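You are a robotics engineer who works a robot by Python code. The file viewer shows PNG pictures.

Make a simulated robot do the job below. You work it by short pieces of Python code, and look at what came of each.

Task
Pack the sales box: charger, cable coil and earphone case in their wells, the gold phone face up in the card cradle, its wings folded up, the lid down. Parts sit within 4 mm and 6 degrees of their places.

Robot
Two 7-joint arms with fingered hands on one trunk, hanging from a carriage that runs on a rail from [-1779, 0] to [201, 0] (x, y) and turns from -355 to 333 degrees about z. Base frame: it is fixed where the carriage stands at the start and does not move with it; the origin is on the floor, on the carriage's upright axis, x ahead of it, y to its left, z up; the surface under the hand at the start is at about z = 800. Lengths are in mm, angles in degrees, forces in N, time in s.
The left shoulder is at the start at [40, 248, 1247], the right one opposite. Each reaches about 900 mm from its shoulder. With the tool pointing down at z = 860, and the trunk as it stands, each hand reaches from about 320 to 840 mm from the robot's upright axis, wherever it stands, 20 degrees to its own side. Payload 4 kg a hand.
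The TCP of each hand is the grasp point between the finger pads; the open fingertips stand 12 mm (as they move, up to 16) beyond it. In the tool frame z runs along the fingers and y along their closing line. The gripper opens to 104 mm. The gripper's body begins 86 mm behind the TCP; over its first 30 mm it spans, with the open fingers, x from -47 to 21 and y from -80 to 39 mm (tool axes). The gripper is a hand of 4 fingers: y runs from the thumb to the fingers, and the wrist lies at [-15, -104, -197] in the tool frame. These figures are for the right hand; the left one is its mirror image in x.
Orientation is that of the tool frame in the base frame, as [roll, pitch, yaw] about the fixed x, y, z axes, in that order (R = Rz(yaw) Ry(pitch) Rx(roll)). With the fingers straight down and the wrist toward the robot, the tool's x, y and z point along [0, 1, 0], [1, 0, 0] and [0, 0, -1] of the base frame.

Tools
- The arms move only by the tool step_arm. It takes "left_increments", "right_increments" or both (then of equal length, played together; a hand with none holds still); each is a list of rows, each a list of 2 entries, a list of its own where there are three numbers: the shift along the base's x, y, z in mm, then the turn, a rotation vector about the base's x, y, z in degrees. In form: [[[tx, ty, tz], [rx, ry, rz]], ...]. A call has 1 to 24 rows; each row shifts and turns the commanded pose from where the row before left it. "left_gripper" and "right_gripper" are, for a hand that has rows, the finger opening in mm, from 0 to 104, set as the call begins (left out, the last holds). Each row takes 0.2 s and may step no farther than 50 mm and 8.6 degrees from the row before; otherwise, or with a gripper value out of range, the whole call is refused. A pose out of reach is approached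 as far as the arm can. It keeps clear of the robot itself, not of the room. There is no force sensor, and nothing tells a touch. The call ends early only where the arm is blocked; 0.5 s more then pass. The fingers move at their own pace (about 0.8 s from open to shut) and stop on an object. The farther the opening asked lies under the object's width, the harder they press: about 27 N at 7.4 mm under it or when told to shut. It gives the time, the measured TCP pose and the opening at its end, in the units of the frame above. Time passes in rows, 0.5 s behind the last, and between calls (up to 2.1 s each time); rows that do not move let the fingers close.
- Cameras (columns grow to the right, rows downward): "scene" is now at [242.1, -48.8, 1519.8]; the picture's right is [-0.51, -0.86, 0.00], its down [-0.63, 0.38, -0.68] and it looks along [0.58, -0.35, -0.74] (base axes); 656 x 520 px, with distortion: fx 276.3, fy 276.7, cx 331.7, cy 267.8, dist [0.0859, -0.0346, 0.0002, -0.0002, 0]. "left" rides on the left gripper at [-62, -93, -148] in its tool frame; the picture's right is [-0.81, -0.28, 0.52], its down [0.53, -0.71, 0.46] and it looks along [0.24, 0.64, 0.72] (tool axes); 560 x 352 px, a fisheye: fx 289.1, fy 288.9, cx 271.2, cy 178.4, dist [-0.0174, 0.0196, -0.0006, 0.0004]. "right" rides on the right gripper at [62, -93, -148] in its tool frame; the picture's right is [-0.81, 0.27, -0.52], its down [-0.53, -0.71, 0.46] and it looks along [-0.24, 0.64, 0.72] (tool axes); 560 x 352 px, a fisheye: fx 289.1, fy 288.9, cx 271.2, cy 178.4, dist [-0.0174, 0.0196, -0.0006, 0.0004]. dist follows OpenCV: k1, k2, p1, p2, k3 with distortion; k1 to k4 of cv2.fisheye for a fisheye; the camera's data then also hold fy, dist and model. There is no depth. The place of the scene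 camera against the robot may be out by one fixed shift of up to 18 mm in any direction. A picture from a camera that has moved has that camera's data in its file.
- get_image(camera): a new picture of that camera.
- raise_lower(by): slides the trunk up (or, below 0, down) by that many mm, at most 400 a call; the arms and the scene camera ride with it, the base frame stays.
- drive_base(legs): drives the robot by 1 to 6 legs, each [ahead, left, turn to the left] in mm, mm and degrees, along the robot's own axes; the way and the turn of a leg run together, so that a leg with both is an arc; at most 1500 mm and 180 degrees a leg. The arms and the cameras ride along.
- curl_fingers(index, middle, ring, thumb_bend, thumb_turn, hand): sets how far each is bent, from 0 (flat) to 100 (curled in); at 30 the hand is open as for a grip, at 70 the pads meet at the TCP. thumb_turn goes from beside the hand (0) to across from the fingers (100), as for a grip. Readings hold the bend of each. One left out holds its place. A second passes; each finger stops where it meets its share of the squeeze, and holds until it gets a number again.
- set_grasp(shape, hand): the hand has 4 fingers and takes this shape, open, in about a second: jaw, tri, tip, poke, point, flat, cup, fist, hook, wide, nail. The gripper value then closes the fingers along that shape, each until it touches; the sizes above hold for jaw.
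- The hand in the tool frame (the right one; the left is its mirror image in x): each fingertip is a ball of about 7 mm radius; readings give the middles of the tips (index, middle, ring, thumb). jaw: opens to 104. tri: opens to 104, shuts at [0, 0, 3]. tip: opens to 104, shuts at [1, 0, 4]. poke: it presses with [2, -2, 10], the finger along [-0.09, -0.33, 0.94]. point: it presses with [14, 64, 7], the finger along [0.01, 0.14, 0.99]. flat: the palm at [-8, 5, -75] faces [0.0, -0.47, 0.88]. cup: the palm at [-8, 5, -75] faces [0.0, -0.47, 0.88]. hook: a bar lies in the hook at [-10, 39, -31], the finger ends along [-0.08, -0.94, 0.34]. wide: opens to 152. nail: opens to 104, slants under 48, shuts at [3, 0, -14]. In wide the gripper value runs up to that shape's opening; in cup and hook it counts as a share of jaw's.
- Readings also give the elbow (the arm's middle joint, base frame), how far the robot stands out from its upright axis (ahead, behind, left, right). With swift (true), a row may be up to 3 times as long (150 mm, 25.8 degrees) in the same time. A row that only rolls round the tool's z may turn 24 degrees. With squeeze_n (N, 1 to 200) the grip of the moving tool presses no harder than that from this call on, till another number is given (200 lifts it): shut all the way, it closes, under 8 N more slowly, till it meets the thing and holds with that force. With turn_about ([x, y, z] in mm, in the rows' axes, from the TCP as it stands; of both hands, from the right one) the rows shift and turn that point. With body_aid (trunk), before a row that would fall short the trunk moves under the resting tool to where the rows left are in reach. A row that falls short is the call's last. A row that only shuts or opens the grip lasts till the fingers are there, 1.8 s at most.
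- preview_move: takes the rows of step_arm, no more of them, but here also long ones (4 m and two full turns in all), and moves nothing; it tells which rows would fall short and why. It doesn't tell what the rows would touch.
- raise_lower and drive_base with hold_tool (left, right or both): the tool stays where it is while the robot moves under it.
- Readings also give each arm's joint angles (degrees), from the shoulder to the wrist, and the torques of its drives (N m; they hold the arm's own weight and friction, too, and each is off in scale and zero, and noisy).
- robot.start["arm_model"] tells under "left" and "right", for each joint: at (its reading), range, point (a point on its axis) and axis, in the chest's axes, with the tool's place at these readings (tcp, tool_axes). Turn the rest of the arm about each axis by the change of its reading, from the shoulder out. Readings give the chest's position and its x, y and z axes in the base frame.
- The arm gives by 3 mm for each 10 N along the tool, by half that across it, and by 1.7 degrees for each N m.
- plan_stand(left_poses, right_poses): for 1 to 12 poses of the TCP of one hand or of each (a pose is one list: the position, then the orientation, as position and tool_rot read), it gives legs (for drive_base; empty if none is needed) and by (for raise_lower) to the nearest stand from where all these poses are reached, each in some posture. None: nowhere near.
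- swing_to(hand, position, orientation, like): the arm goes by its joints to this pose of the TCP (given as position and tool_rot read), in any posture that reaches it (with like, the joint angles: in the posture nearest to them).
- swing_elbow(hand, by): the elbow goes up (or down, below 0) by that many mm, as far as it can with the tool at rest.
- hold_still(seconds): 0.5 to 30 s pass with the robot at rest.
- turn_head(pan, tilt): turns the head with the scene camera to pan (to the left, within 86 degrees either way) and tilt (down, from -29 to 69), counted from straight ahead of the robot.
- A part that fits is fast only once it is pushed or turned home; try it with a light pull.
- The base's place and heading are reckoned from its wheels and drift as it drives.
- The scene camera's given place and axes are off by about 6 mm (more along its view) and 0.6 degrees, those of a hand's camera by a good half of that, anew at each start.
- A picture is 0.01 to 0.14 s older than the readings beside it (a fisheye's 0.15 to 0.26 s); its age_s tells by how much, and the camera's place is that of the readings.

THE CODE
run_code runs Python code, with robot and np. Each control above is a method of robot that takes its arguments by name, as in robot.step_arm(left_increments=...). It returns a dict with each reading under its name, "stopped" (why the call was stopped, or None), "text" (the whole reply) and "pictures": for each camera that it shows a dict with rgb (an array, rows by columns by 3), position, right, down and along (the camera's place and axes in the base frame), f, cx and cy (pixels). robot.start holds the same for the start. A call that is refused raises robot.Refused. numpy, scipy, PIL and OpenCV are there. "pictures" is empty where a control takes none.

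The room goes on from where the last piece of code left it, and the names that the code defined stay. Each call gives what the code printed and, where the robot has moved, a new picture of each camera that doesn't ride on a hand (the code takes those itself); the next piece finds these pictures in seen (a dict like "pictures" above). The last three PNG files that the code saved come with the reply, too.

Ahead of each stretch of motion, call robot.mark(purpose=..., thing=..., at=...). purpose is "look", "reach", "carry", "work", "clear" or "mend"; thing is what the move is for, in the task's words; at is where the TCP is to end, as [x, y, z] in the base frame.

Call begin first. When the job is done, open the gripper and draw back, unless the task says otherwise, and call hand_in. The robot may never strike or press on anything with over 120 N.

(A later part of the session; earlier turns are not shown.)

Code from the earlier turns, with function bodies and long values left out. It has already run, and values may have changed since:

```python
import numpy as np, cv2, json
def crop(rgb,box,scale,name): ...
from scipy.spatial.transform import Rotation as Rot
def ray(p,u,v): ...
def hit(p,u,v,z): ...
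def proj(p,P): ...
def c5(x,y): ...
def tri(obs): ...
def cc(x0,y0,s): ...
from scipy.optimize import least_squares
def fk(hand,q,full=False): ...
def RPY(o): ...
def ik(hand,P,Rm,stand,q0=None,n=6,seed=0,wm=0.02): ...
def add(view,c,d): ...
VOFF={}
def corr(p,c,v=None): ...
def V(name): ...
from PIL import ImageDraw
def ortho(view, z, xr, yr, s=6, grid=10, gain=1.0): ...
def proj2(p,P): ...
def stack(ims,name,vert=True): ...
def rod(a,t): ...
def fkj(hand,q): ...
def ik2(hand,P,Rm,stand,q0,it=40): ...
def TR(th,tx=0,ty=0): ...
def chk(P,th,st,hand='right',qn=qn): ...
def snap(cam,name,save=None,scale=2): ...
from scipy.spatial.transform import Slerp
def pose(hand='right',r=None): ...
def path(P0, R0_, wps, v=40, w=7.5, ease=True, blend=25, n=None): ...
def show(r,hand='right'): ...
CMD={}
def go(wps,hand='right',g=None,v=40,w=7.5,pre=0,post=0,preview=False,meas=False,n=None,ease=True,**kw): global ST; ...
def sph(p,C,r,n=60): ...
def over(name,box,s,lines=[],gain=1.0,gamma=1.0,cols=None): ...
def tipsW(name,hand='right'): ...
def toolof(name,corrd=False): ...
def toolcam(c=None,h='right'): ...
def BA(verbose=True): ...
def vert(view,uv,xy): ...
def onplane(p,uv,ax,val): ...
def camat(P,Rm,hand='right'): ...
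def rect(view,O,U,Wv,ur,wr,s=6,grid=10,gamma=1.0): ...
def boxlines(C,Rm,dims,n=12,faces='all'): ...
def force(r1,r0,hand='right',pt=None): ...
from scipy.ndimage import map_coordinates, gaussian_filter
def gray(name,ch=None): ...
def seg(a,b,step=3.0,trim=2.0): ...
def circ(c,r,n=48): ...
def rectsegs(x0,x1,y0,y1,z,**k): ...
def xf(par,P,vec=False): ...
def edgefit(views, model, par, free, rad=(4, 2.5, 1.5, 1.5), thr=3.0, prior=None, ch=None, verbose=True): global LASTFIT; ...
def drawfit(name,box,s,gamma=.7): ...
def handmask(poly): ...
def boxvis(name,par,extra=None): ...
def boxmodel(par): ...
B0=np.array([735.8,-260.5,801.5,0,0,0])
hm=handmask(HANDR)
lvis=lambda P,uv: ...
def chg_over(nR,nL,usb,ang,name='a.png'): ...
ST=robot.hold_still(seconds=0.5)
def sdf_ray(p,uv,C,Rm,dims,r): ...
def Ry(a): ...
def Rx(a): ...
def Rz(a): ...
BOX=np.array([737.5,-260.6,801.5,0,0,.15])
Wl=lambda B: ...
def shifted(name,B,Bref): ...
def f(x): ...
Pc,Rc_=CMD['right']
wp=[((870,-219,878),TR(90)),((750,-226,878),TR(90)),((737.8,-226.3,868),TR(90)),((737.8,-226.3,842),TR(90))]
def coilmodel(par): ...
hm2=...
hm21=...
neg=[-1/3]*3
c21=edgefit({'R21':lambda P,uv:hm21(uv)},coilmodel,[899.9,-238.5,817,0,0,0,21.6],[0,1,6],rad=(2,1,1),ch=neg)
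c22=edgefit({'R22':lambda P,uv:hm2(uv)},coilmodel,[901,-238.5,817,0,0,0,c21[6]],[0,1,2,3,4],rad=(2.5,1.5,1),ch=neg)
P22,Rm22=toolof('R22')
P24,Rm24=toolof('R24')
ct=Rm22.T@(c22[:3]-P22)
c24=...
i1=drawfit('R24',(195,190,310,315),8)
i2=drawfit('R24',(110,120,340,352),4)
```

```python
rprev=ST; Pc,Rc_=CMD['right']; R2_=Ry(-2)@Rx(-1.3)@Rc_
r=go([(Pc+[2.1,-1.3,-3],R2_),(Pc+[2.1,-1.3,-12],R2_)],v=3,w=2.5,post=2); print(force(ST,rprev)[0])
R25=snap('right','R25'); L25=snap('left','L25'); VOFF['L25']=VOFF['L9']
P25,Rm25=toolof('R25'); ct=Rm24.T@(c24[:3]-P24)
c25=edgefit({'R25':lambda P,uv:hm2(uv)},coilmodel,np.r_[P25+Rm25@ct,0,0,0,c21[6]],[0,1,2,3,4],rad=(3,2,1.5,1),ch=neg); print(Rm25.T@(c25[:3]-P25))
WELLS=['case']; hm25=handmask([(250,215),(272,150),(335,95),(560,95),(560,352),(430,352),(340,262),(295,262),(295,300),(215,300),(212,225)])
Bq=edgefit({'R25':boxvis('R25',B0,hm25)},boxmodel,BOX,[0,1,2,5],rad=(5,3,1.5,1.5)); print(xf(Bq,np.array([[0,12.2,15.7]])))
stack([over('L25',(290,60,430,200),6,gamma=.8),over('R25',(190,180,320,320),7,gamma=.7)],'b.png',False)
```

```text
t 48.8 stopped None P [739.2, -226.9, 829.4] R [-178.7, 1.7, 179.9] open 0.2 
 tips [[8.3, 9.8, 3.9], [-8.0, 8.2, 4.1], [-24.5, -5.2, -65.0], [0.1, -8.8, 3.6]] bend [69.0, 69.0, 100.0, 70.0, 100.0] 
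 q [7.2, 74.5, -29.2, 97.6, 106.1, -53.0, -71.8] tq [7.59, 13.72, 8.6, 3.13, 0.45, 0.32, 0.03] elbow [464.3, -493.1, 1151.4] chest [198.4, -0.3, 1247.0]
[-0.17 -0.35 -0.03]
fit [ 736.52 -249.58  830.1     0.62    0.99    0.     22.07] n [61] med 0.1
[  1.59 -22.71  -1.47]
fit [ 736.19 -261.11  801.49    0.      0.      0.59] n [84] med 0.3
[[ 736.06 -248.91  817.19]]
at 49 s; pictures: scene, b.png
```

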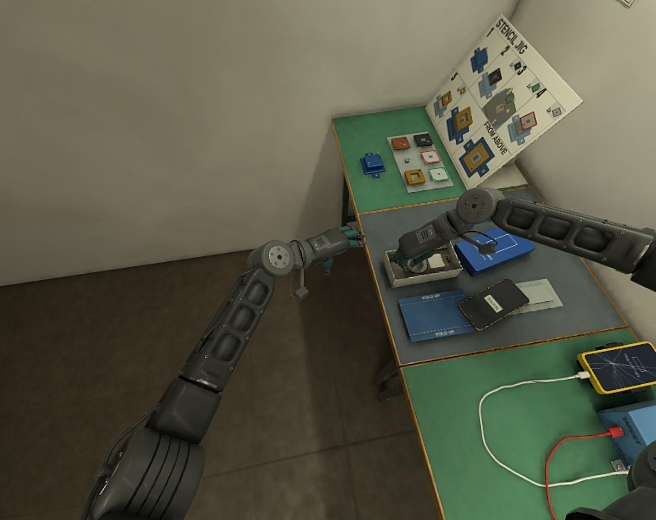

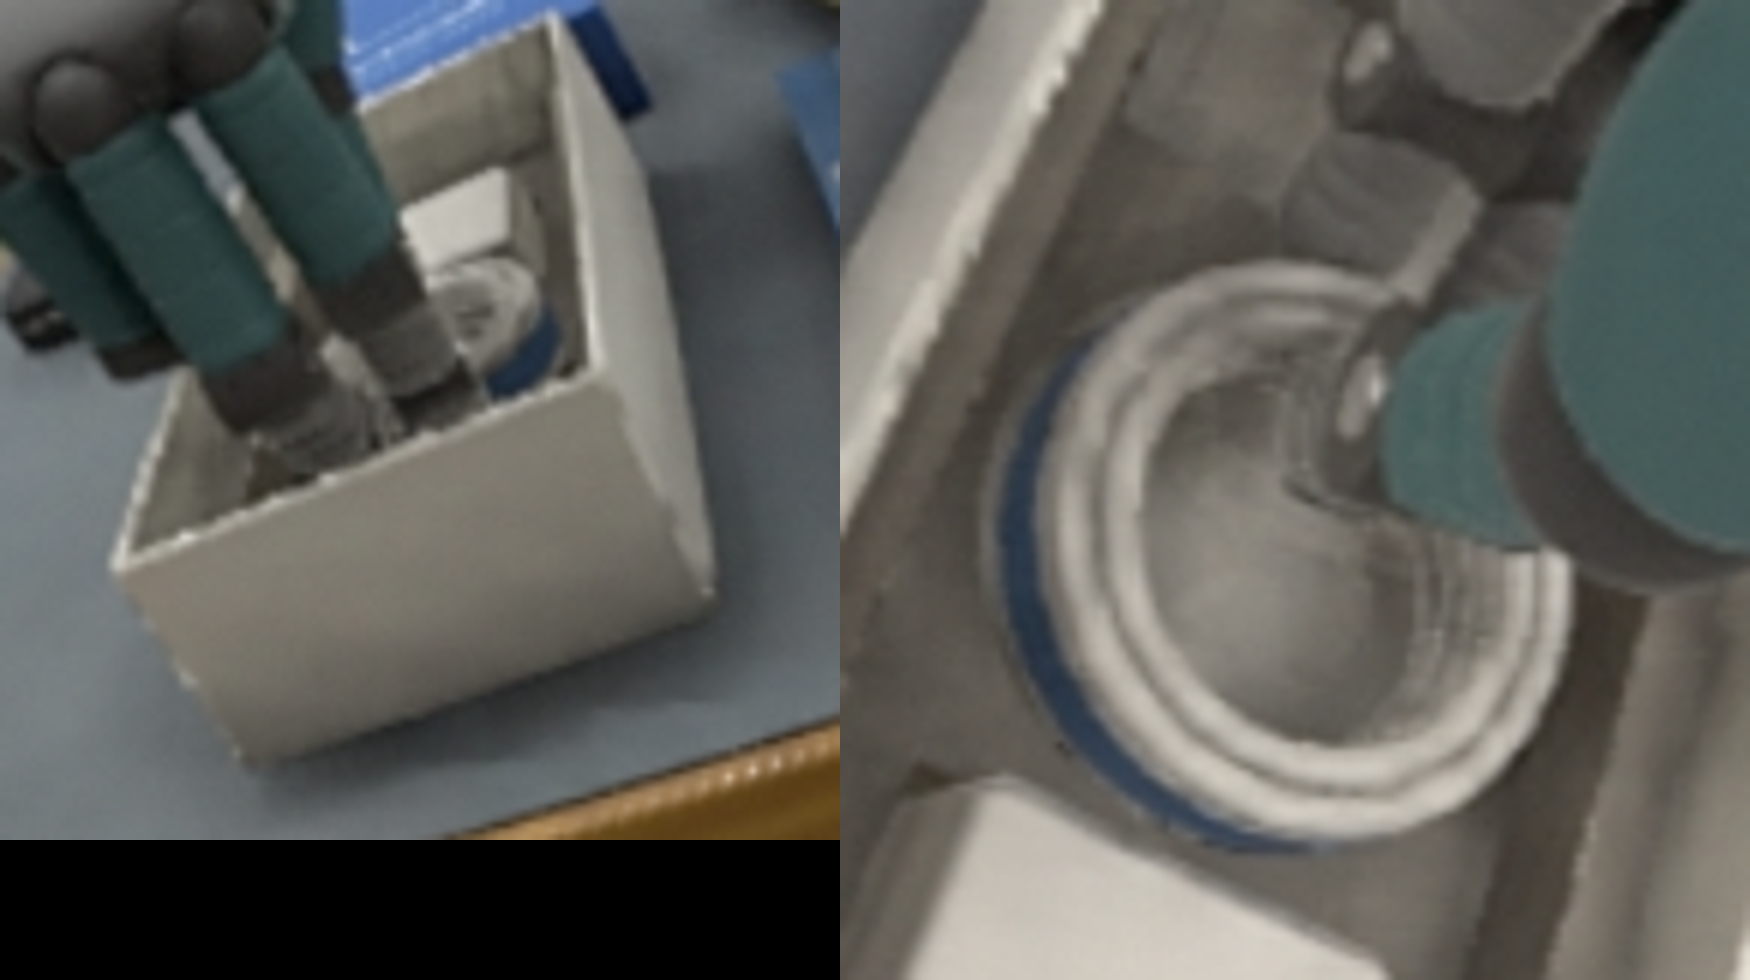

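```python
Pc,Rc_=CMD['right']
r=go([(Pc+[0,0.3,-1.5],Rc_)],v=3)
robot.mark(purpose='clear',thing='cable coil',at=[745,-232,880])
r=go([],g=16,post=1)
r=go([(Pc+[0,0,14],Rc_),(Pc+[6,-6,50],TR(86))],v=20,post=1)
R26=snap('right','R26','r.png'); L26=snap('left','L26'); VOFF['L26']=VOFF['L9']
stack([over('L26',(290,60,430,200),6,gamma=.8),over('R26',(150,190,310,350),6,gamma=.7)],'b.png',False)
stack([ortho(n,822,(845,915),(-475,-395),s=7,grid=5,gain=2.2) for n in('R1','L1','R2')],'a.png',False)
```

```text
t 49.3 stopped None P [739.8, -227.1, 827.9] R [-178.7, 1.7, 179.9] open 0.2 
 tips [[8.3, 9.8, 3.9], [-8.0, 8.2, 4.1], [-24.5, -5.2, -65.0], [0.1, -8.8, 3.6]] bend [69.0, 69.0, 100.0, 70.0, 100.0] 
 q [7.2, 74.4, -29.3, 97.5, 106.0, -53.0, -71.8] tq [7.73, 12.98, 8.54, 2.68, 0.42, 0.33, 0.0] elbow [464.1, -494.9, 1149.4] chest [198.4, -0.3, 1247.0]
t 50.4 stopped None P [739.8, -227.1, 828.0] R [-178.7, 1.7, 179.9] open 18.3 
 tips [[8.8, 13.8, 4.2], [-7.9, 15.4, 4.4], [-25.2, -8.0, -57.8], [0.0, -16.6, 2.8]] bend [64.0, 64.0, 97.0, 63.0, 100.0] 
 q [7.2, 74.4, -29.3, 97.5, 106.0, -53.0, -71.8] tq [7.72, 13.33, 8.51, 2.81, 0.43, 0.31, 0.04] elbow [464.1, -494.9, 1149.4] chest [198.4, -0.3, 1247.0]
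t 51.9 stopped None P [744.4, -232.9, 879.6] R [-179.9, -0.1, 175.8] open 18.7 
 tips [[8.8, 13.8, 4.2], [-7.5, 14.5, 3.1], [-25.5, -7.1, -55.8], [0.0, -16.6, 2.8]] bend [64.0, 64.0, 95.0, 63.0, 100.0] 
 q [6.5, 80.6, -25.7, 100.6, 112.0, -53.6, -67.1] tq [7.97, 13.35, 8.91, 1.88, 0.36, 0.24, 0.05] elbow [459.2, -505.7, 1185.7] chest [198.5, -0.2, 1247.0]
at 52 s; pictures: scene, r.png, b.png, a.png
```

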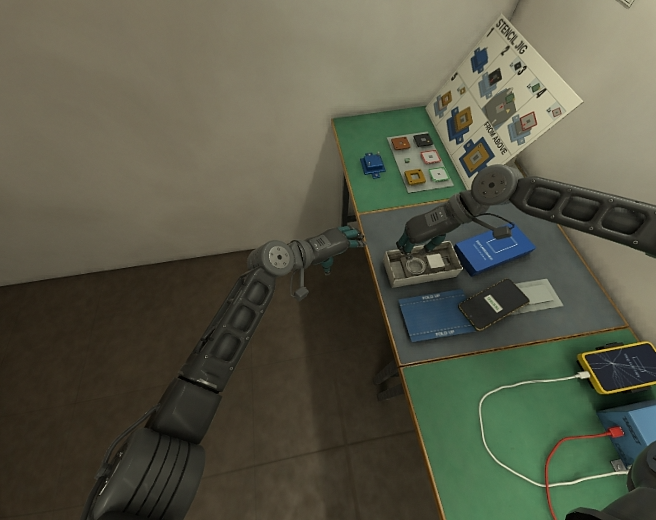

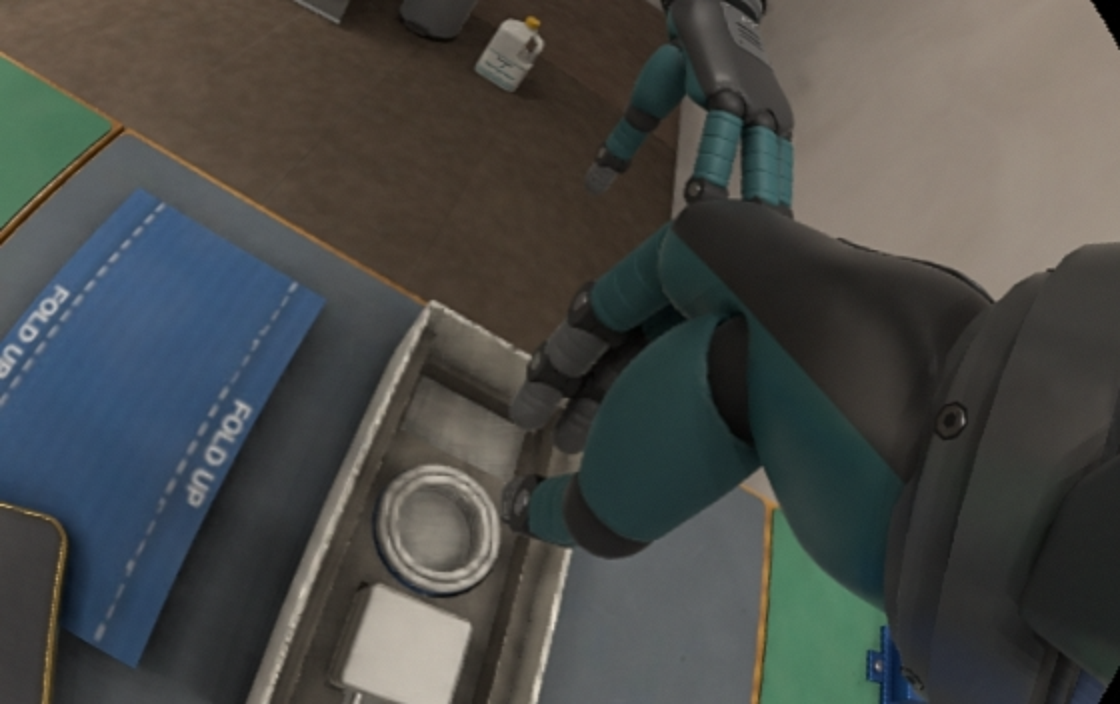

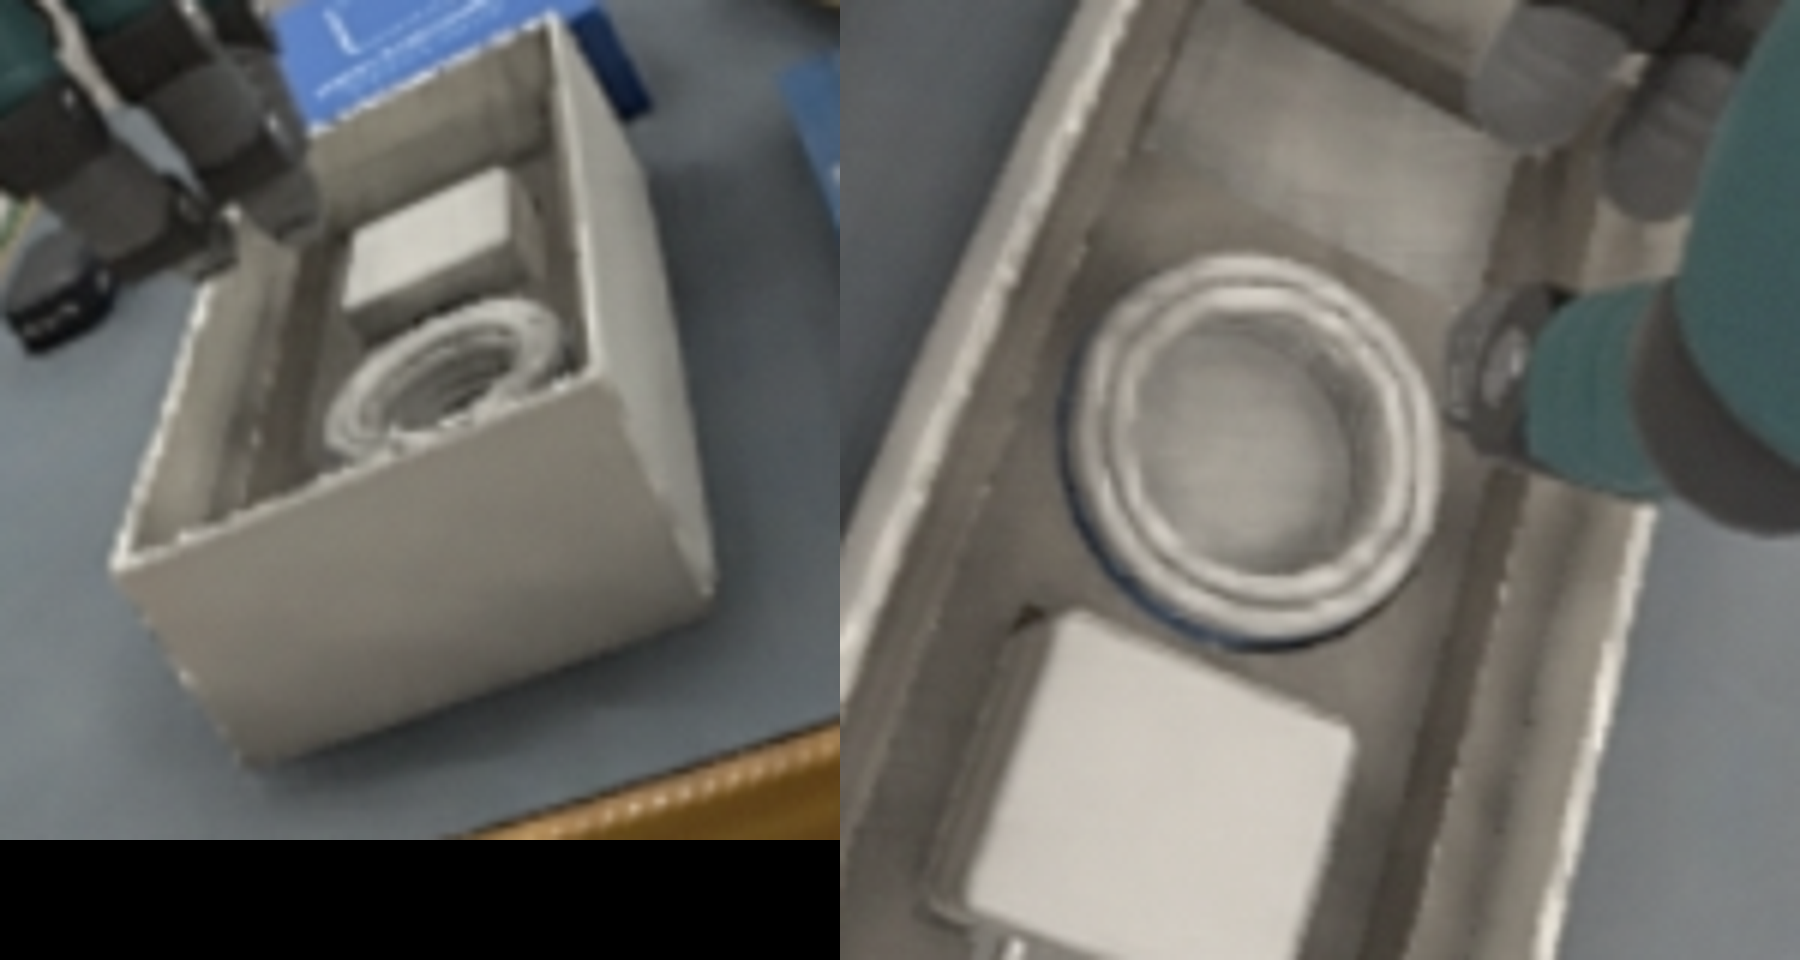

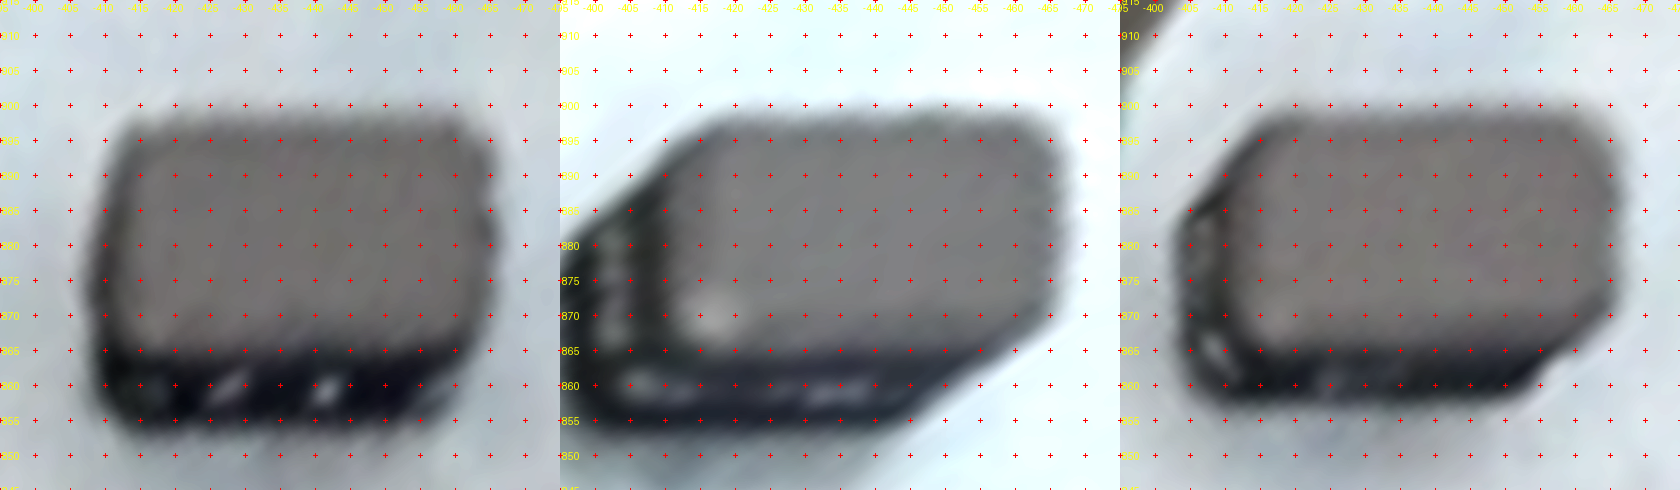

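```python
WELLS=['case']
Bq=edgefit({'R26':boxvis('R26',B0,hm21)},boxmodel,BOX,[0,1,2,5],rad=(5,3,1.5,1.5))
c26=edgefit({'R26':lambda P,uv:hm21(uv)},coilmodel,[737,-249,821,0,0,0,c21[6]],[0,1,2,3,4],rad=(3,2,1.5,1),ch=neg); print('coil rel',c26[:3]-Bq[:3])
robot.mark(purpose='reach',thing='earphone case',at=[883,-458,819])
RC=Rx(20)@TR(1)
print('tool z',RC[:,2],'tool x',RC[:,0])
wp=[((800,-330,900),TR(45)),(np.array([883,-457,815.5])-RC[:,2]*45,RC)]
rr=go(wp,preview=True)
for P,Rm in[((883,-458,819),RC),((754,-196,858),Ry(-20)@TR(90))]:
    print(Rm[:,0],ik2('right',P,Rm,(198,20,1247),ST['right_joint angles']))
```

```text
fit [ 736.37 -260.84  801.52    0.      0.      0.64] n [113] med 0.2
fit [ 737.38 -246.7   817.39    0.67    0.03    0.     22.07] n [84] med 0.1
coil rel [ 1.01 14.14 15.87]
tool z [ 0.    0.34 -0.94] tool x [-0.02  0.94  0.34]
14 every row is in reach
right fingertips at the last pose, as now bent (base frame): [[897.0, -462.0, 857.0], [898.0, -479.0, 852.0], [876.0, -515.0, 902.0], [867.0, -472.0, 855.0]]
[-0.02  0.94  0.34] (np.float64(8.660660745851939e-13), np.float64(59.506836403508494), array([ -0.56,  65.78,  -6.25,  61.51, 102.25, -39.58, -16.97]), array([ 448.7 , -486.45, 1110.62]))
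[-0.94  0.   -0.34] (np.float64(2.5022492314294633e-11), np.float64(33.49870968914328), array([ -0.67,  82.31, -26.48, 110.5 ,  98.08, -30.81, -68.94]), array([ 455.1 , -510.89, 1189.75]))
at 52 s; pictures: scene
```

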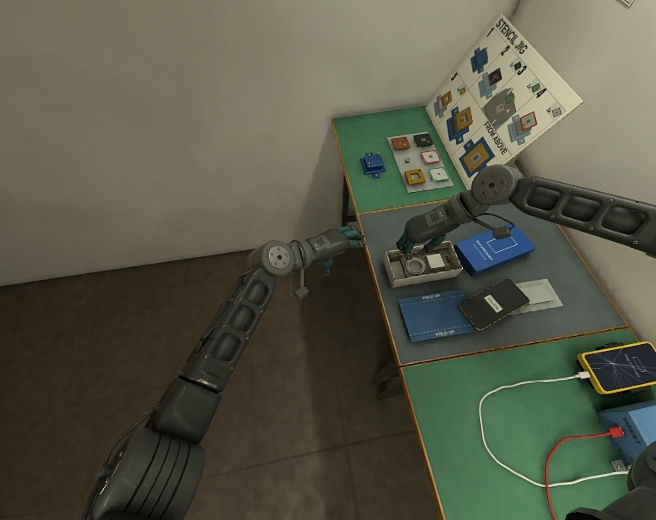

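```python
ST=robot.set_grasp(shape='tip',hand='right'); show(ST)
r=go(wp,g=48,v=35,w=8,post=2)
R27=snap('right','R27','r.png'); L27=snap('left','L27'); VOFF['L27']=VOFF['L9']; print(toolof('R27')[0])
stack([over('L27',(250,20,370,140),7,gamma=.7),over('R27',(160,150,320,300),6,gamma=.5)],'b.png',False)
```

```text
t 52.8 stopped None P [744.4, -232.9, 879.4] R [-179.9, -0.1, 175.9] open 92.1 
 tips [[0.7, 59.6, 2.5], [-9.8, -3.3, -45.3], [-25.5, -7.1, -55.8], [0.3, -57.9, 1.8]] bend [31.0, 92.0, 95.0, 34.0, 99.0] 
 q [6.5, 80.5, -25.8, 100.6, 112.0, -53.6, -67.1] tq [7.44, 13.84, 8.99, 2.07, 0.45, 0.32, 0.02] elbow [459.2, -505.7, 1185.7] chest [198.5, -0.3, 1247.0]
t 56.1 stopped None P [882.2, -470.8, 859.5] R [179.9, -20.3, 90.8] open 48.1 
 tips [[1.5, 31.2, 4.1], [-8.8, -3.5, -47.0], [-24.9, -6.8, -54.7], [0.1, -32.2, 3.1]] bend [51.0, 93.0, 95.0, 52.0, 100.0] 
 q [7.3, 81.4, -31.4, 64.6, 128.8, -32.0, -22.7] tq [6.37, 19.14, 7.83, 0.2, 0.23, 0.57, 0.01] elbow [462.7, -508.4, 1186.9] chest [198.5, -0.3, 1247.0]
[ 881.38 -471.4   857.94]
at 56 s; pictures: scene, r.png, b.png
```

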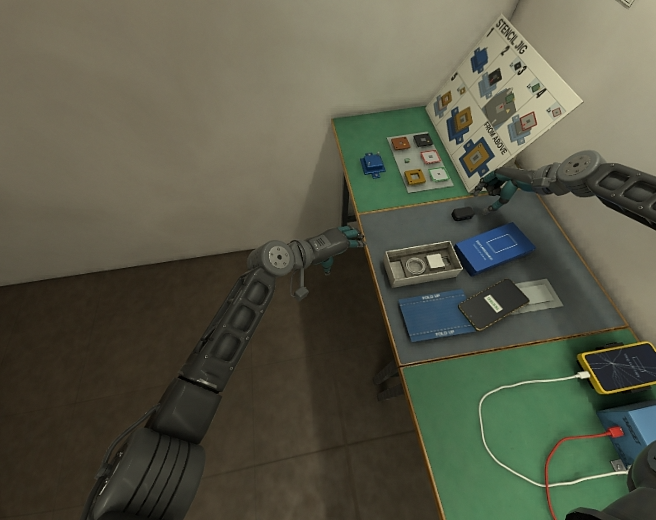

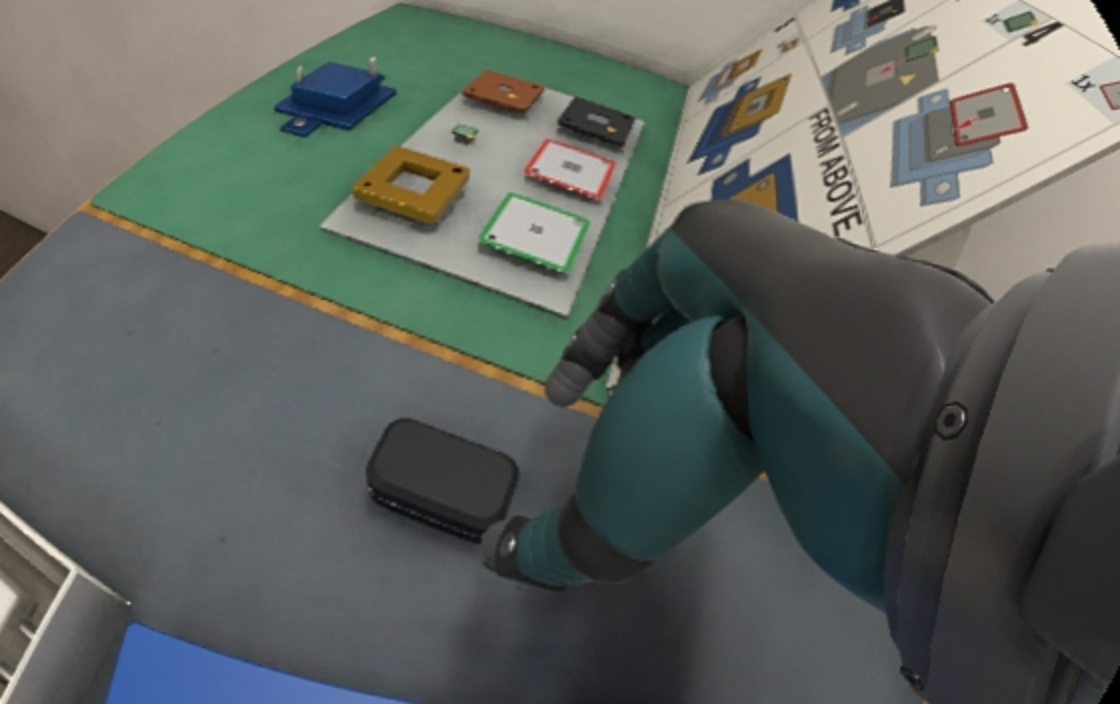

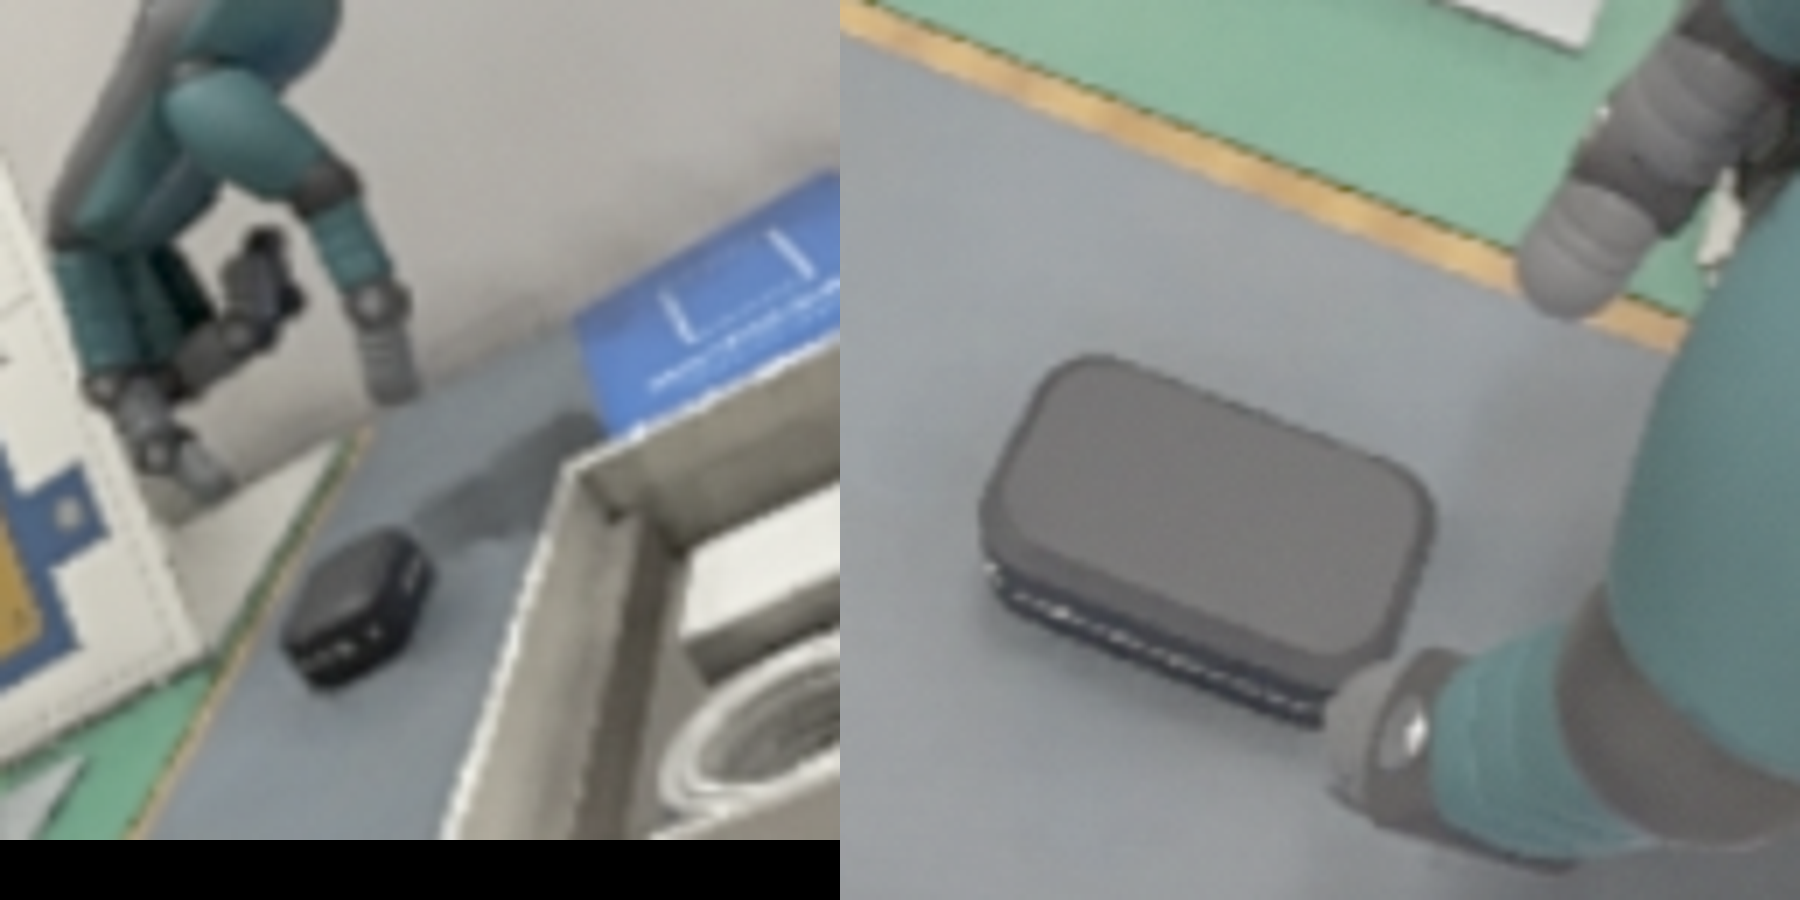

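```python
from scipy.spatial import ConvexHull
def rrect(a,b,r,z,n=7):
    P=[]
    for k,(sx,sy) in enumerate([(1,1),(-1,1),(-1,-1),(1,-1)]):
        t=np.linspace(k*np.pi/2,(k+1)*np.pi/2,n); P.append(np.stack([sx*(a/2-r)+r*np.cos(t),sy*(b/2-r)+r*np.sin(t),np.full(n,z)],1))
    return np.concatenate(P)
def caseverts(d):
    a,b,h,r,c,c2=d
    return np.concatenate([rrect(a-2*c2,b-2*c2,max(r-c2,.5),0),rrect(a,b,r,c2),rrect(a,b,r,h-c),rrect(a-2*c,b-2*c,max(r-c,.5),h)])
def hull_sd(uvs,pts_):
    eq=ConvexHull(uvs).equations; return (np.array(pts_)@eq[:,:2].T+eq[:,2]).max(1)
def hull_line(uvs):
    h=ConvexHull(uvs).vertices; return uvs[np.r_[h,h[0]]]
def sil_points(name,uvs,vis=None,R_=3,sign=1,thr=5,step=2.,ch=None):
    G=gaussian_filter(gray(name,ch),.5); H=hull_line(uvs); d=np.r_[0,np.cumsum(np.linalg.norm(np.diff(H,axis=0),axis=1))]; t=np.arange(0,d[-1],step)
    I=lambda t:np.stack([np.interp(t%d[-1],d,H[:,0]),np.interp(t%d[-1],d,H[:,1])],1)
    q=I(t); tg=I(t+1)-I(t-1); tg/=np.linalg.norm(tg,axis=1)[:,None]; nr=np.stack([tg[:,1],-tg[:,0]],1); nr*=np.sign(((q-uvs.mean(0))*nr).sum(1))[:,None]
    s=np.arange(-R_-.5,R_+.51,.1); Q=q[:,None]+s[None,:,None]*nr[:,None]; pr=map_coordinates(G,[Q[...,1],Q[...,0]],order=3,mode='nearest')
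    d1=(pr[:,10:]-pr[:,:-10]); d1=d1*sign if sign else np.abs(d1); j=d1.argmax(1); ok=(d1.max(1)>thr)&(j>0)&(j<d1.shape[1]-1)
    out=q+s[5:-5][j][:,None]*nr
    if vis is not None: ok&=vis(out)
    return out[ok]
def silfit(views,verts,par,free,rad=(4,2.5,1.5),prior=None,sign=1,thr=4,ch=None,offs=False):
    par=np.array(par,float); p0=par.copy(); cams={n:V(n) for n in views}; off=np.zeros((len(views),2))
    for R_ in rad:
        W=verts(par); S={n:sil_points(n,proj2(cams[n],W)+off[k],vis,R_,sign,thr,ch=ch) for k,(n,vis) in enumerate(views.items())}
        def f(x):
            q=par.copy();q[free]=x[:len(free)]; W=verts(q); o=x[len(free):].reshape(-1,2) if offs else off
            res=[hull_sd(proj2(cams[n],W)+o[k],S[n]) for k,n in enumerate(views) if len(S[n])]
            if offs: res.append(o.ravel()/offs)
            if prior is not None: res.append((x[:len(free)]-p0[free])/np.array(prior))
            return np.concatenate(res)
        s_=least_squares(f,np.r_[par[free],off.ravel() if offs else []],loss='soft_l1',f_scale=.3); par[free]=s_.x[:len(free)]
        if offs: off=s_.x[len(free):].reshape(-1,2)
    print('sil',par.round(2),[len(S[n]) for n in views],np.median(np.abs(s_.fun)).round(2),off.round(1).tolist() if offs else '')
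    global LASTS; LASTS=(S,verts(par)); return par
def drawsil(n,box,s,gamma=.6):
    S,W=LASTS; im=over(n,box,s,[hull_line(proj2(V(n),W))],gamma=gamma); d=ImageDraw.Draw(im)
    for q in (S.get(n,np.zeros((0,2)))-box[:2]+.5)*s-.5: d.ellipse([q[0]-1.5,q[1]-1.5,q[0]+1.5,q[1]+1.5],fill=(0,255,0))
    return im
cv=lambda p:xf(p,caseverts(p[6:12]))
hm27=handmask([(238,258),(262,256),(272,185),(272,150),(335,95),(560,95),(560,352),(430,352),(330,300),(262,305),(236,285)])
CASE=silfit({'R27':hm27,'L21':None,'R1':None,'L1':None,'R2':None},cv,[882,-439,801.5,0,0,91,54,33,21,8,3,2],[0,1,5,6,7,8,9,10,11],offs=.5)
stack([drawsil('R27',(175,200,270,280),8),drawsil('L21',(280,85,325,125),14)],'a.png',False)
print(toolof('R27')[0],CMD['right'][0])
```

```text
sil [ 881.14 -439.13  801.5     0.      0.     91.34   55.48   33.88   21.76    9.24    1.33    4.8 ] [95, 36, 42, 38, 42] 0.1 [[-0.0, 0.4], [0.0, -0.2], [-0.1, -0.4], [-0.4, -0.1], [0.1, -0.6]]
[ 881.38 -471.4   857.94] [ 883.   -472.39  857.79]
at 56 s; pictures: a.png
```

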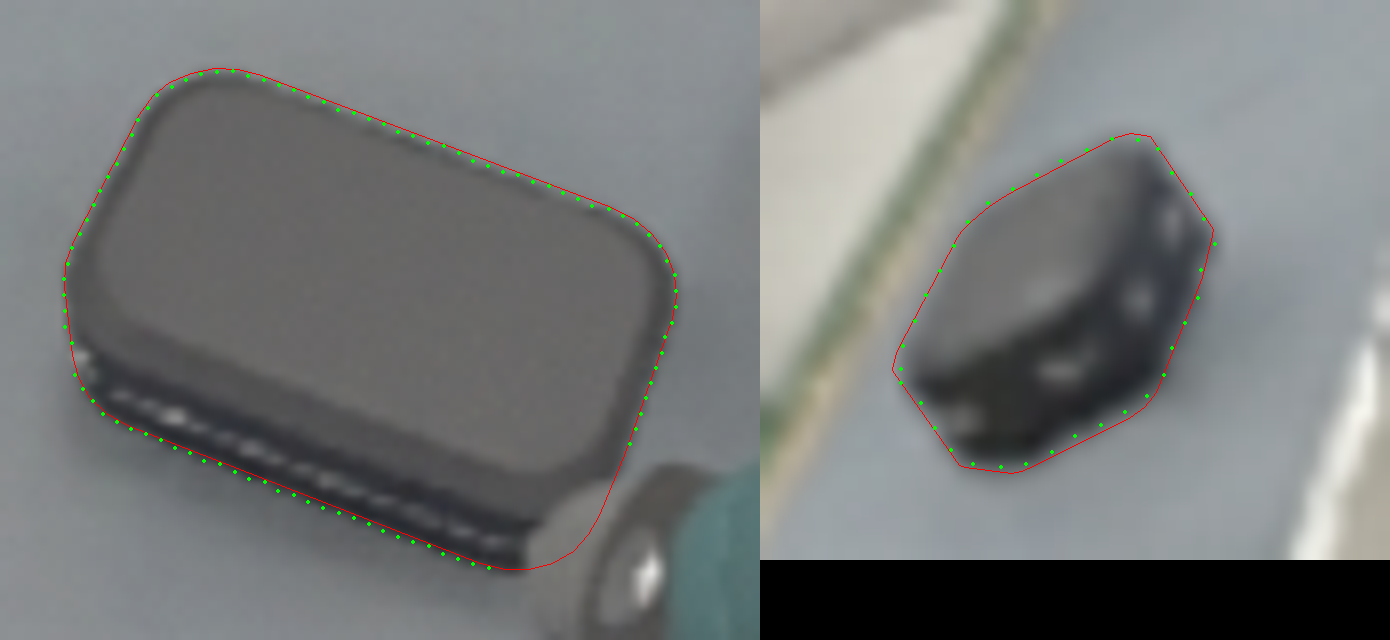

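```python
cv2_=lambda p:xf(p,caseverts([p[6],p[7],p[8],p[9],p[10],p[10]]))
CA=silfit({'R27':hm27,'L21':None,'R1':None,'L1':None,'R2':None},cv2_,np.r_[CASE[:10],3],[0,1,5,6,7,8,9,10],offs=.7)
CDIM=[CA[6],CA[7],CA[8],CA[9],CA[10],CA[10]]
cvf=lambda p:xf(p,caseverts(CDIM))
C27=silfit({'R27':hm27},cvf,CA[:6],[0,1,5])
P27,Rm27=toolof('R27'); gp=xf(C27,np.array([[-17,0,15.8]]))[0]
RC=Rx(20)@TR(C27[5]-90+.2); tcp=gp-RC@[0.6,-1.5,3.6]; Pc,_=CMD['right']; tgt=Pc+(tcp-(P27+np.array(ST['right_position']))/2*0-P27); print(gp,tcp,tgt)
rprev=ST
r=go([(tgt,RC)],v=12,post=1); print(force(ST,rprev)[0])
R28=snap('right','R28'); P28,Rm28=toolof('R28')
hm28=handmask([(238,258),(262,256),(272,185),(272,150),(335,95),(560,95),(560,352),(430,352),(330,300),(262,305),(236,285)])
C28=silfit({'R28':hm28},cvf,C27,[0,1,5]); print('grip point in tool',Rm28.T@(xf(C28,np.array([[-17,0,15.8]]))[0]-P28))
drawsil('R28',(190,160,320,300),7).save('a.png')
```

```text
sil [ 881.77 -439.12  801.5     0.      0.     91.44   55.92   34.34   22.07    9.48    3.42] [95, 36, 42, 38, 42] 0.11 [[-0.2, 0.2], [-0.0, -0.5], [0.1, -0.5], [-0.2, -0.5], [0.5, -0.5]]
sil [ 881.53 -439.06  801.5     0.      0.     91.32] [95] 0.11 
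[ 881.93 -456.05  817.3 ] [ 883.44 -457.81  820.49] [ 885.06 -458.8   820.34]
t 57.7 stopped None P [883.5, -457.5, 821.3] R [179.4, -20.0, 91.5] open 48.1 
 tips [[1.5, 31.2, 4.1], [-8.8, -3.5, -47.0], [-24.9, -6.8, -54.7], [0.1, -32.2, 3.1]] bend [51.0, 93.0, 95.0, 52.0, 100.0] 
 q [9.8, 75.2, -32.0, 61.0, 124.6, -31.4, -24.4] tq [7.46, 17.62, 7.6, 0.34, 0.21, 0.41, 0.01] elbow [464.2, -493.9, 1154.1] chest [198.5, -0.3, 1247.0]
[-0.53 -1.15  1.01]
sil [ 883.44 -438.86  801.5     0.      0.     90.98] [81] 0.2 
grip point in tool [ 1.42 -1.09  3.41]
at 58 s; pictures: scene, a.png
```

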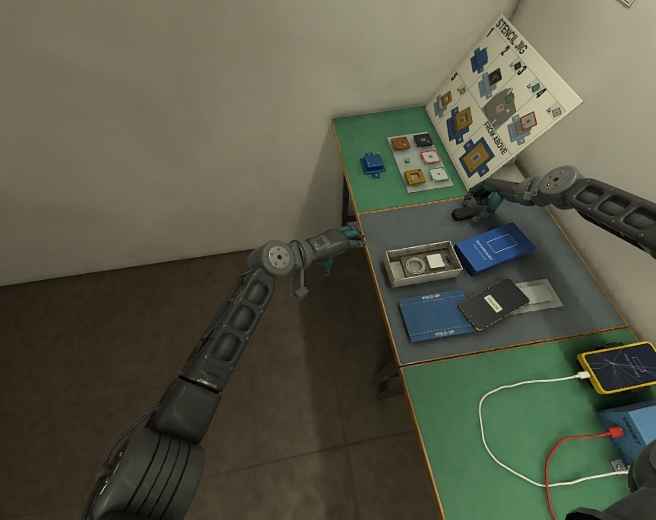

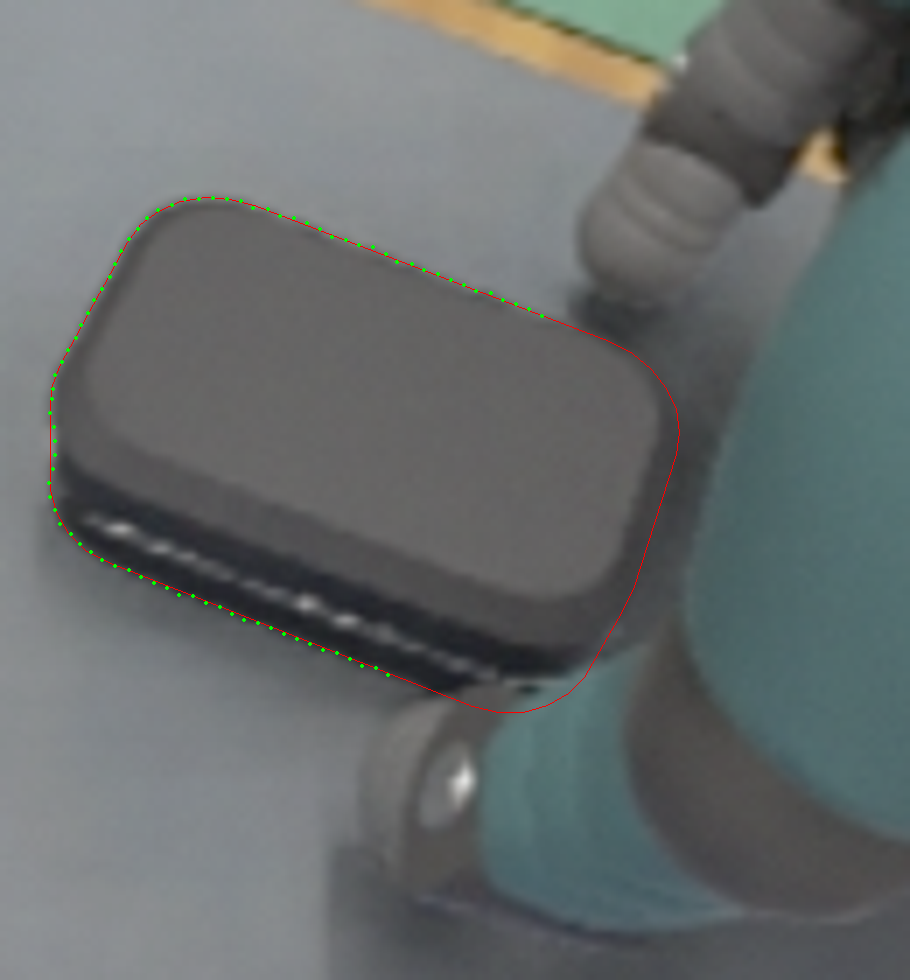

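```python
Pc,Rc_=CMD['right']
r=go([(Pc+[0,2,0],Rc_)],v=3)
r=go([],g=0,post=1,squeeze_n=14)
R29=snap('right','R29')
robot.mark(purpose='carry',thing='earphone case',at=[754,-196,858])
r=go([(Pc+[0,2,14],Rc_)],v=6,post=1)
R30=snap('right','R30'); L30=snap('left','L30'); VOFF['L30']=VOFF['L9']
stack([over('R29',(190,170,310,290),6,gamma=.6),over('R30',(190,170,310,290),6,gamma=.6),over('L30',(275,70,335,130),8,gamma=.6)],'a.png',False)
```

```text
t 58.2 stopped None P [885.4, -455.2, 820.2] R [179.5, -20.0, 91.5] open 48.1 
 tips [[1.5, 31.2, 4.1], [-8.8, -3.5, -47.0], [-24.9, -6.8, -54.7], [0.1, -32.2, 3.1]] bend [51.0, 93.0, 95.0, 52.0, 100.0] 
 q [9.9, 75.2, -32.2, 61.3, 124.2, -31.2, -23.9] tq [7.66, 18.61, 7.65, 0.78, 0.19, 0.55, 0.05] elbow [464.2, -493.9, 1154.1] chest [198.5, -0.3, 1247.0]
t 59.7 stopped None P [885.4, -455.4, 820.3] R [179.4, -20.0, 91.5] open 26.3 
 tips [[-0.7, 21.3, 4.2], [-9.2, -3.8, -51.9], [-25.3, -6.9, -59.7], [-0.5, -21.5, 2.2]] bend [58.0, 96.0, 98.0, 60.0, 100.0] 
 q [9.9, 75.2, -32.2, 61.3, 124.2, -31.2, -23.9] tq [7.32, 17.83, 7.93, 0.61, 0.32, 0.51, 0.0] elbow [464.2, -493.9, 1154.1] chest [198.4, -0.3, 1247.0]
t 61.0 stopped None P [885.5, -454.9, 834.8] R [179.4, -20.0, 91.5] open 26.2 
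 tips [[-0.7, 21.3, 4.2], [-8.9, -1.7, -59.7], [-24.6, -4.7, -65.6], [-0.5, -21.5, 2.2]] bend [59.0, 100.0, 100.0, 60.0, 100.0] 
 q [8.9, 77.5, -31.9, 63.7, 124.7, -30.8, -22.1] tq [6.66, 18.55, 8.06, 0.69, 0.25, 0.55, 0.05] elbow [465.0, -497.2, 1168.3] chest [198.4, -0.2, 1247.0]
at 61 s; pictures: scene, a.png
```

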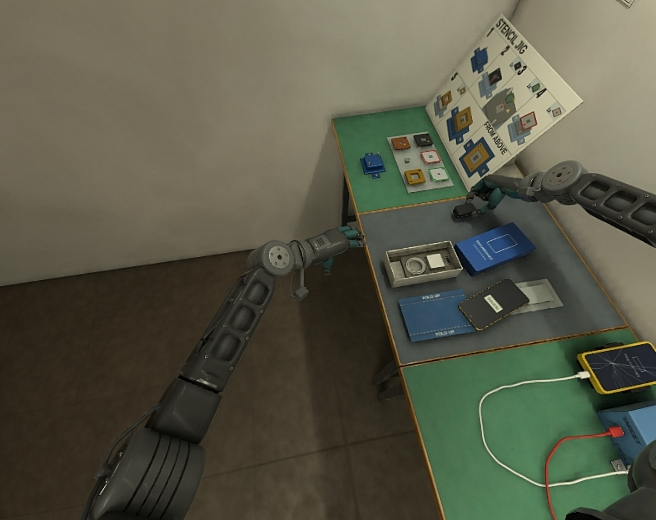

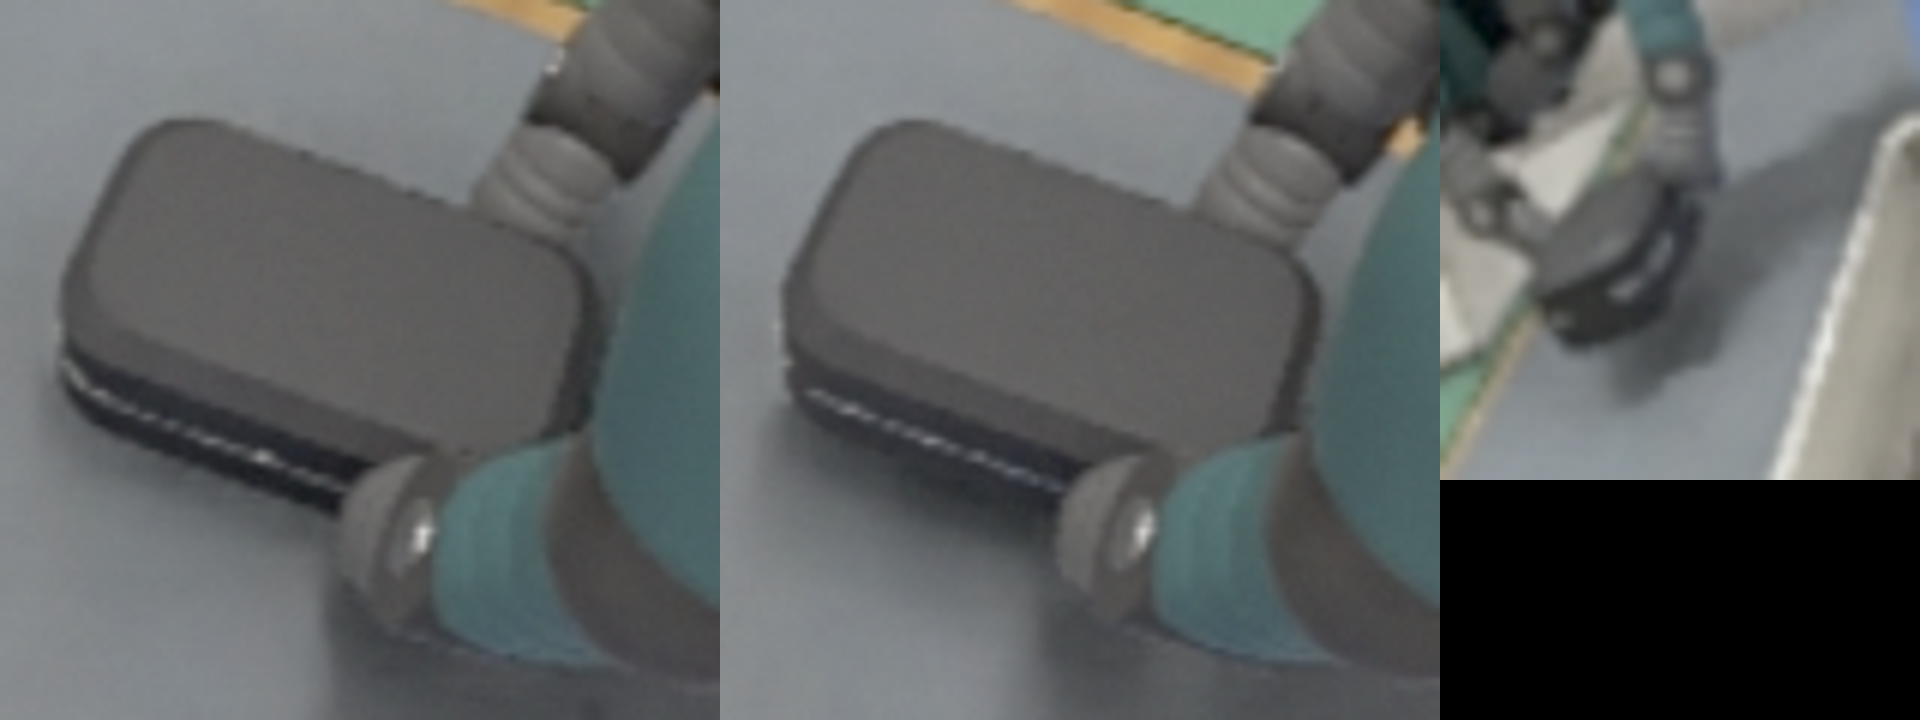

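```python
hm29=handmask([(243,252),(252,243),(262,243),(280,240),(288,236),(290,210),(266,205),(268,188),(272,150),(335,95),(560,95),(560,352),(430,352),(330,300),(262,305),(240,275)])
P29,Rm29=toolof('R29'); C29=silfit({'R29':hm29},cvf,C28,[0,1,3,4,5],prior=[3,3,1.5,1.5,3])
P30,Rm30=toolof('R30'); C30=silfit({'R30':hm29},cvf,C29+np.r_[P30-P29,0,0,0],[0,1,2,3,4,5],prior=[1,1,1,1.5,1.5,2])
CT=Rm29.T@(C29[:3]-P29); CRt=Rm29.T@RPY(C29[3:6]); print(CT,Rm30.T@(C30[:3]-P30),'ball in case frame',CRt.T@(np.array([-.7,21.3,4.2])-CT),CRt.T@(np.array([-.5,-21.5,2.2])-CT))
BOX=np.array([737.0,-260.8,801.5,0,0,.45])
def case_place(phi,x0,ztcp):
    Rc=Rz(BOX[5])@Ry(-phi)@Rz(180); Rt=Rc@CRt.T
    foot=xf(BOX,np.array([[-x0,63.15,0]]))[0]; org=foot-Rc@[27.5,0,0]; tcp=org-Rt@CT; dz=ztcp-tcp[2]
    return tcp+[0,0,dz],Rt,foot[2]+dz
T,RT,fz=case_place(40,17,857.8); print(T,Rot.from_matrix(RT).as_euler('xyz',degrees=True),fz)
Pc,Rc_=CMD['right']; sl=Slerp([0,1],Rot.from_matrix([Rc_,RT]))
wp=[(np.array([878,-445,875]),sl(.05).as_matrix()),(T+[12,-18,52],sl(.93).as_matrix()),(T+[0,0,46],RT),(T+[0,0,16],RT)]
rr=go(wp,preview=True,v=28,w=7)
if 'every row is in reach' in rr['text']:
    r=go(wp,v=28,w=7,post=2)
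    R31=snap('right','R31','r.png'); L31=snap('left','L31'); VOFF['L31']=VOFF['L9']
    stack([over('L31',(280,50,430,200),6,gamma=.8),over('R31',(160,150,320,300),6,gamma=.6)],'b.png',False)
```

```text
sil [ 885.28 -437.31  801.5    -1.91   -0.06   93.29] [82] 0.23 
sil [ 884.8  -438.6   814.34   -1.97    0.75   92.8 ] [69] 0.2 
[10.24 -0.23 24.23] [ 9.69 -0.45 23.63] ball in case frame [-17.8  -21.33  14.6 ] [-16.86  21.4   17.63]
[ 741.82 -197.48  857.8 ] [179.87  20.19 178.  ] 813.8443811627322
17 every row is in reach
right fingertips at the last pose, as now bent (base frame): [[744.0, -176.0, 870.0], [729.0, -199.0, 932.0], [742.0, -201.0, 944.0], [742.0, -219.0, 871.0]]
t 65.1 stopped None P [741.2, -196.4, 872.5] R [179.5, 20.1, 177.7] open 26.1 
 tips [[-0.7, 21.3, 4.2], [-8.9, -1.7, -59.7], [-24.6, -4.7, -65.6], [-0.5, -21.5, 2.2]] bend [59.0, 100.0, 100.0, 60.0, 100.0] 
 q [-16.7, 88.0, -12.7, 115.3, 97.8, -25.6, -63.3] tq [7.04, 11.92, 8.22, 1.92, 0.25, 0.58, 0.0] elbow [451.2, -516.8, 1220.4] chest [198.6, -0.5, 1247.1]
at 65 s; pictures: scene, r.png, b.png
```

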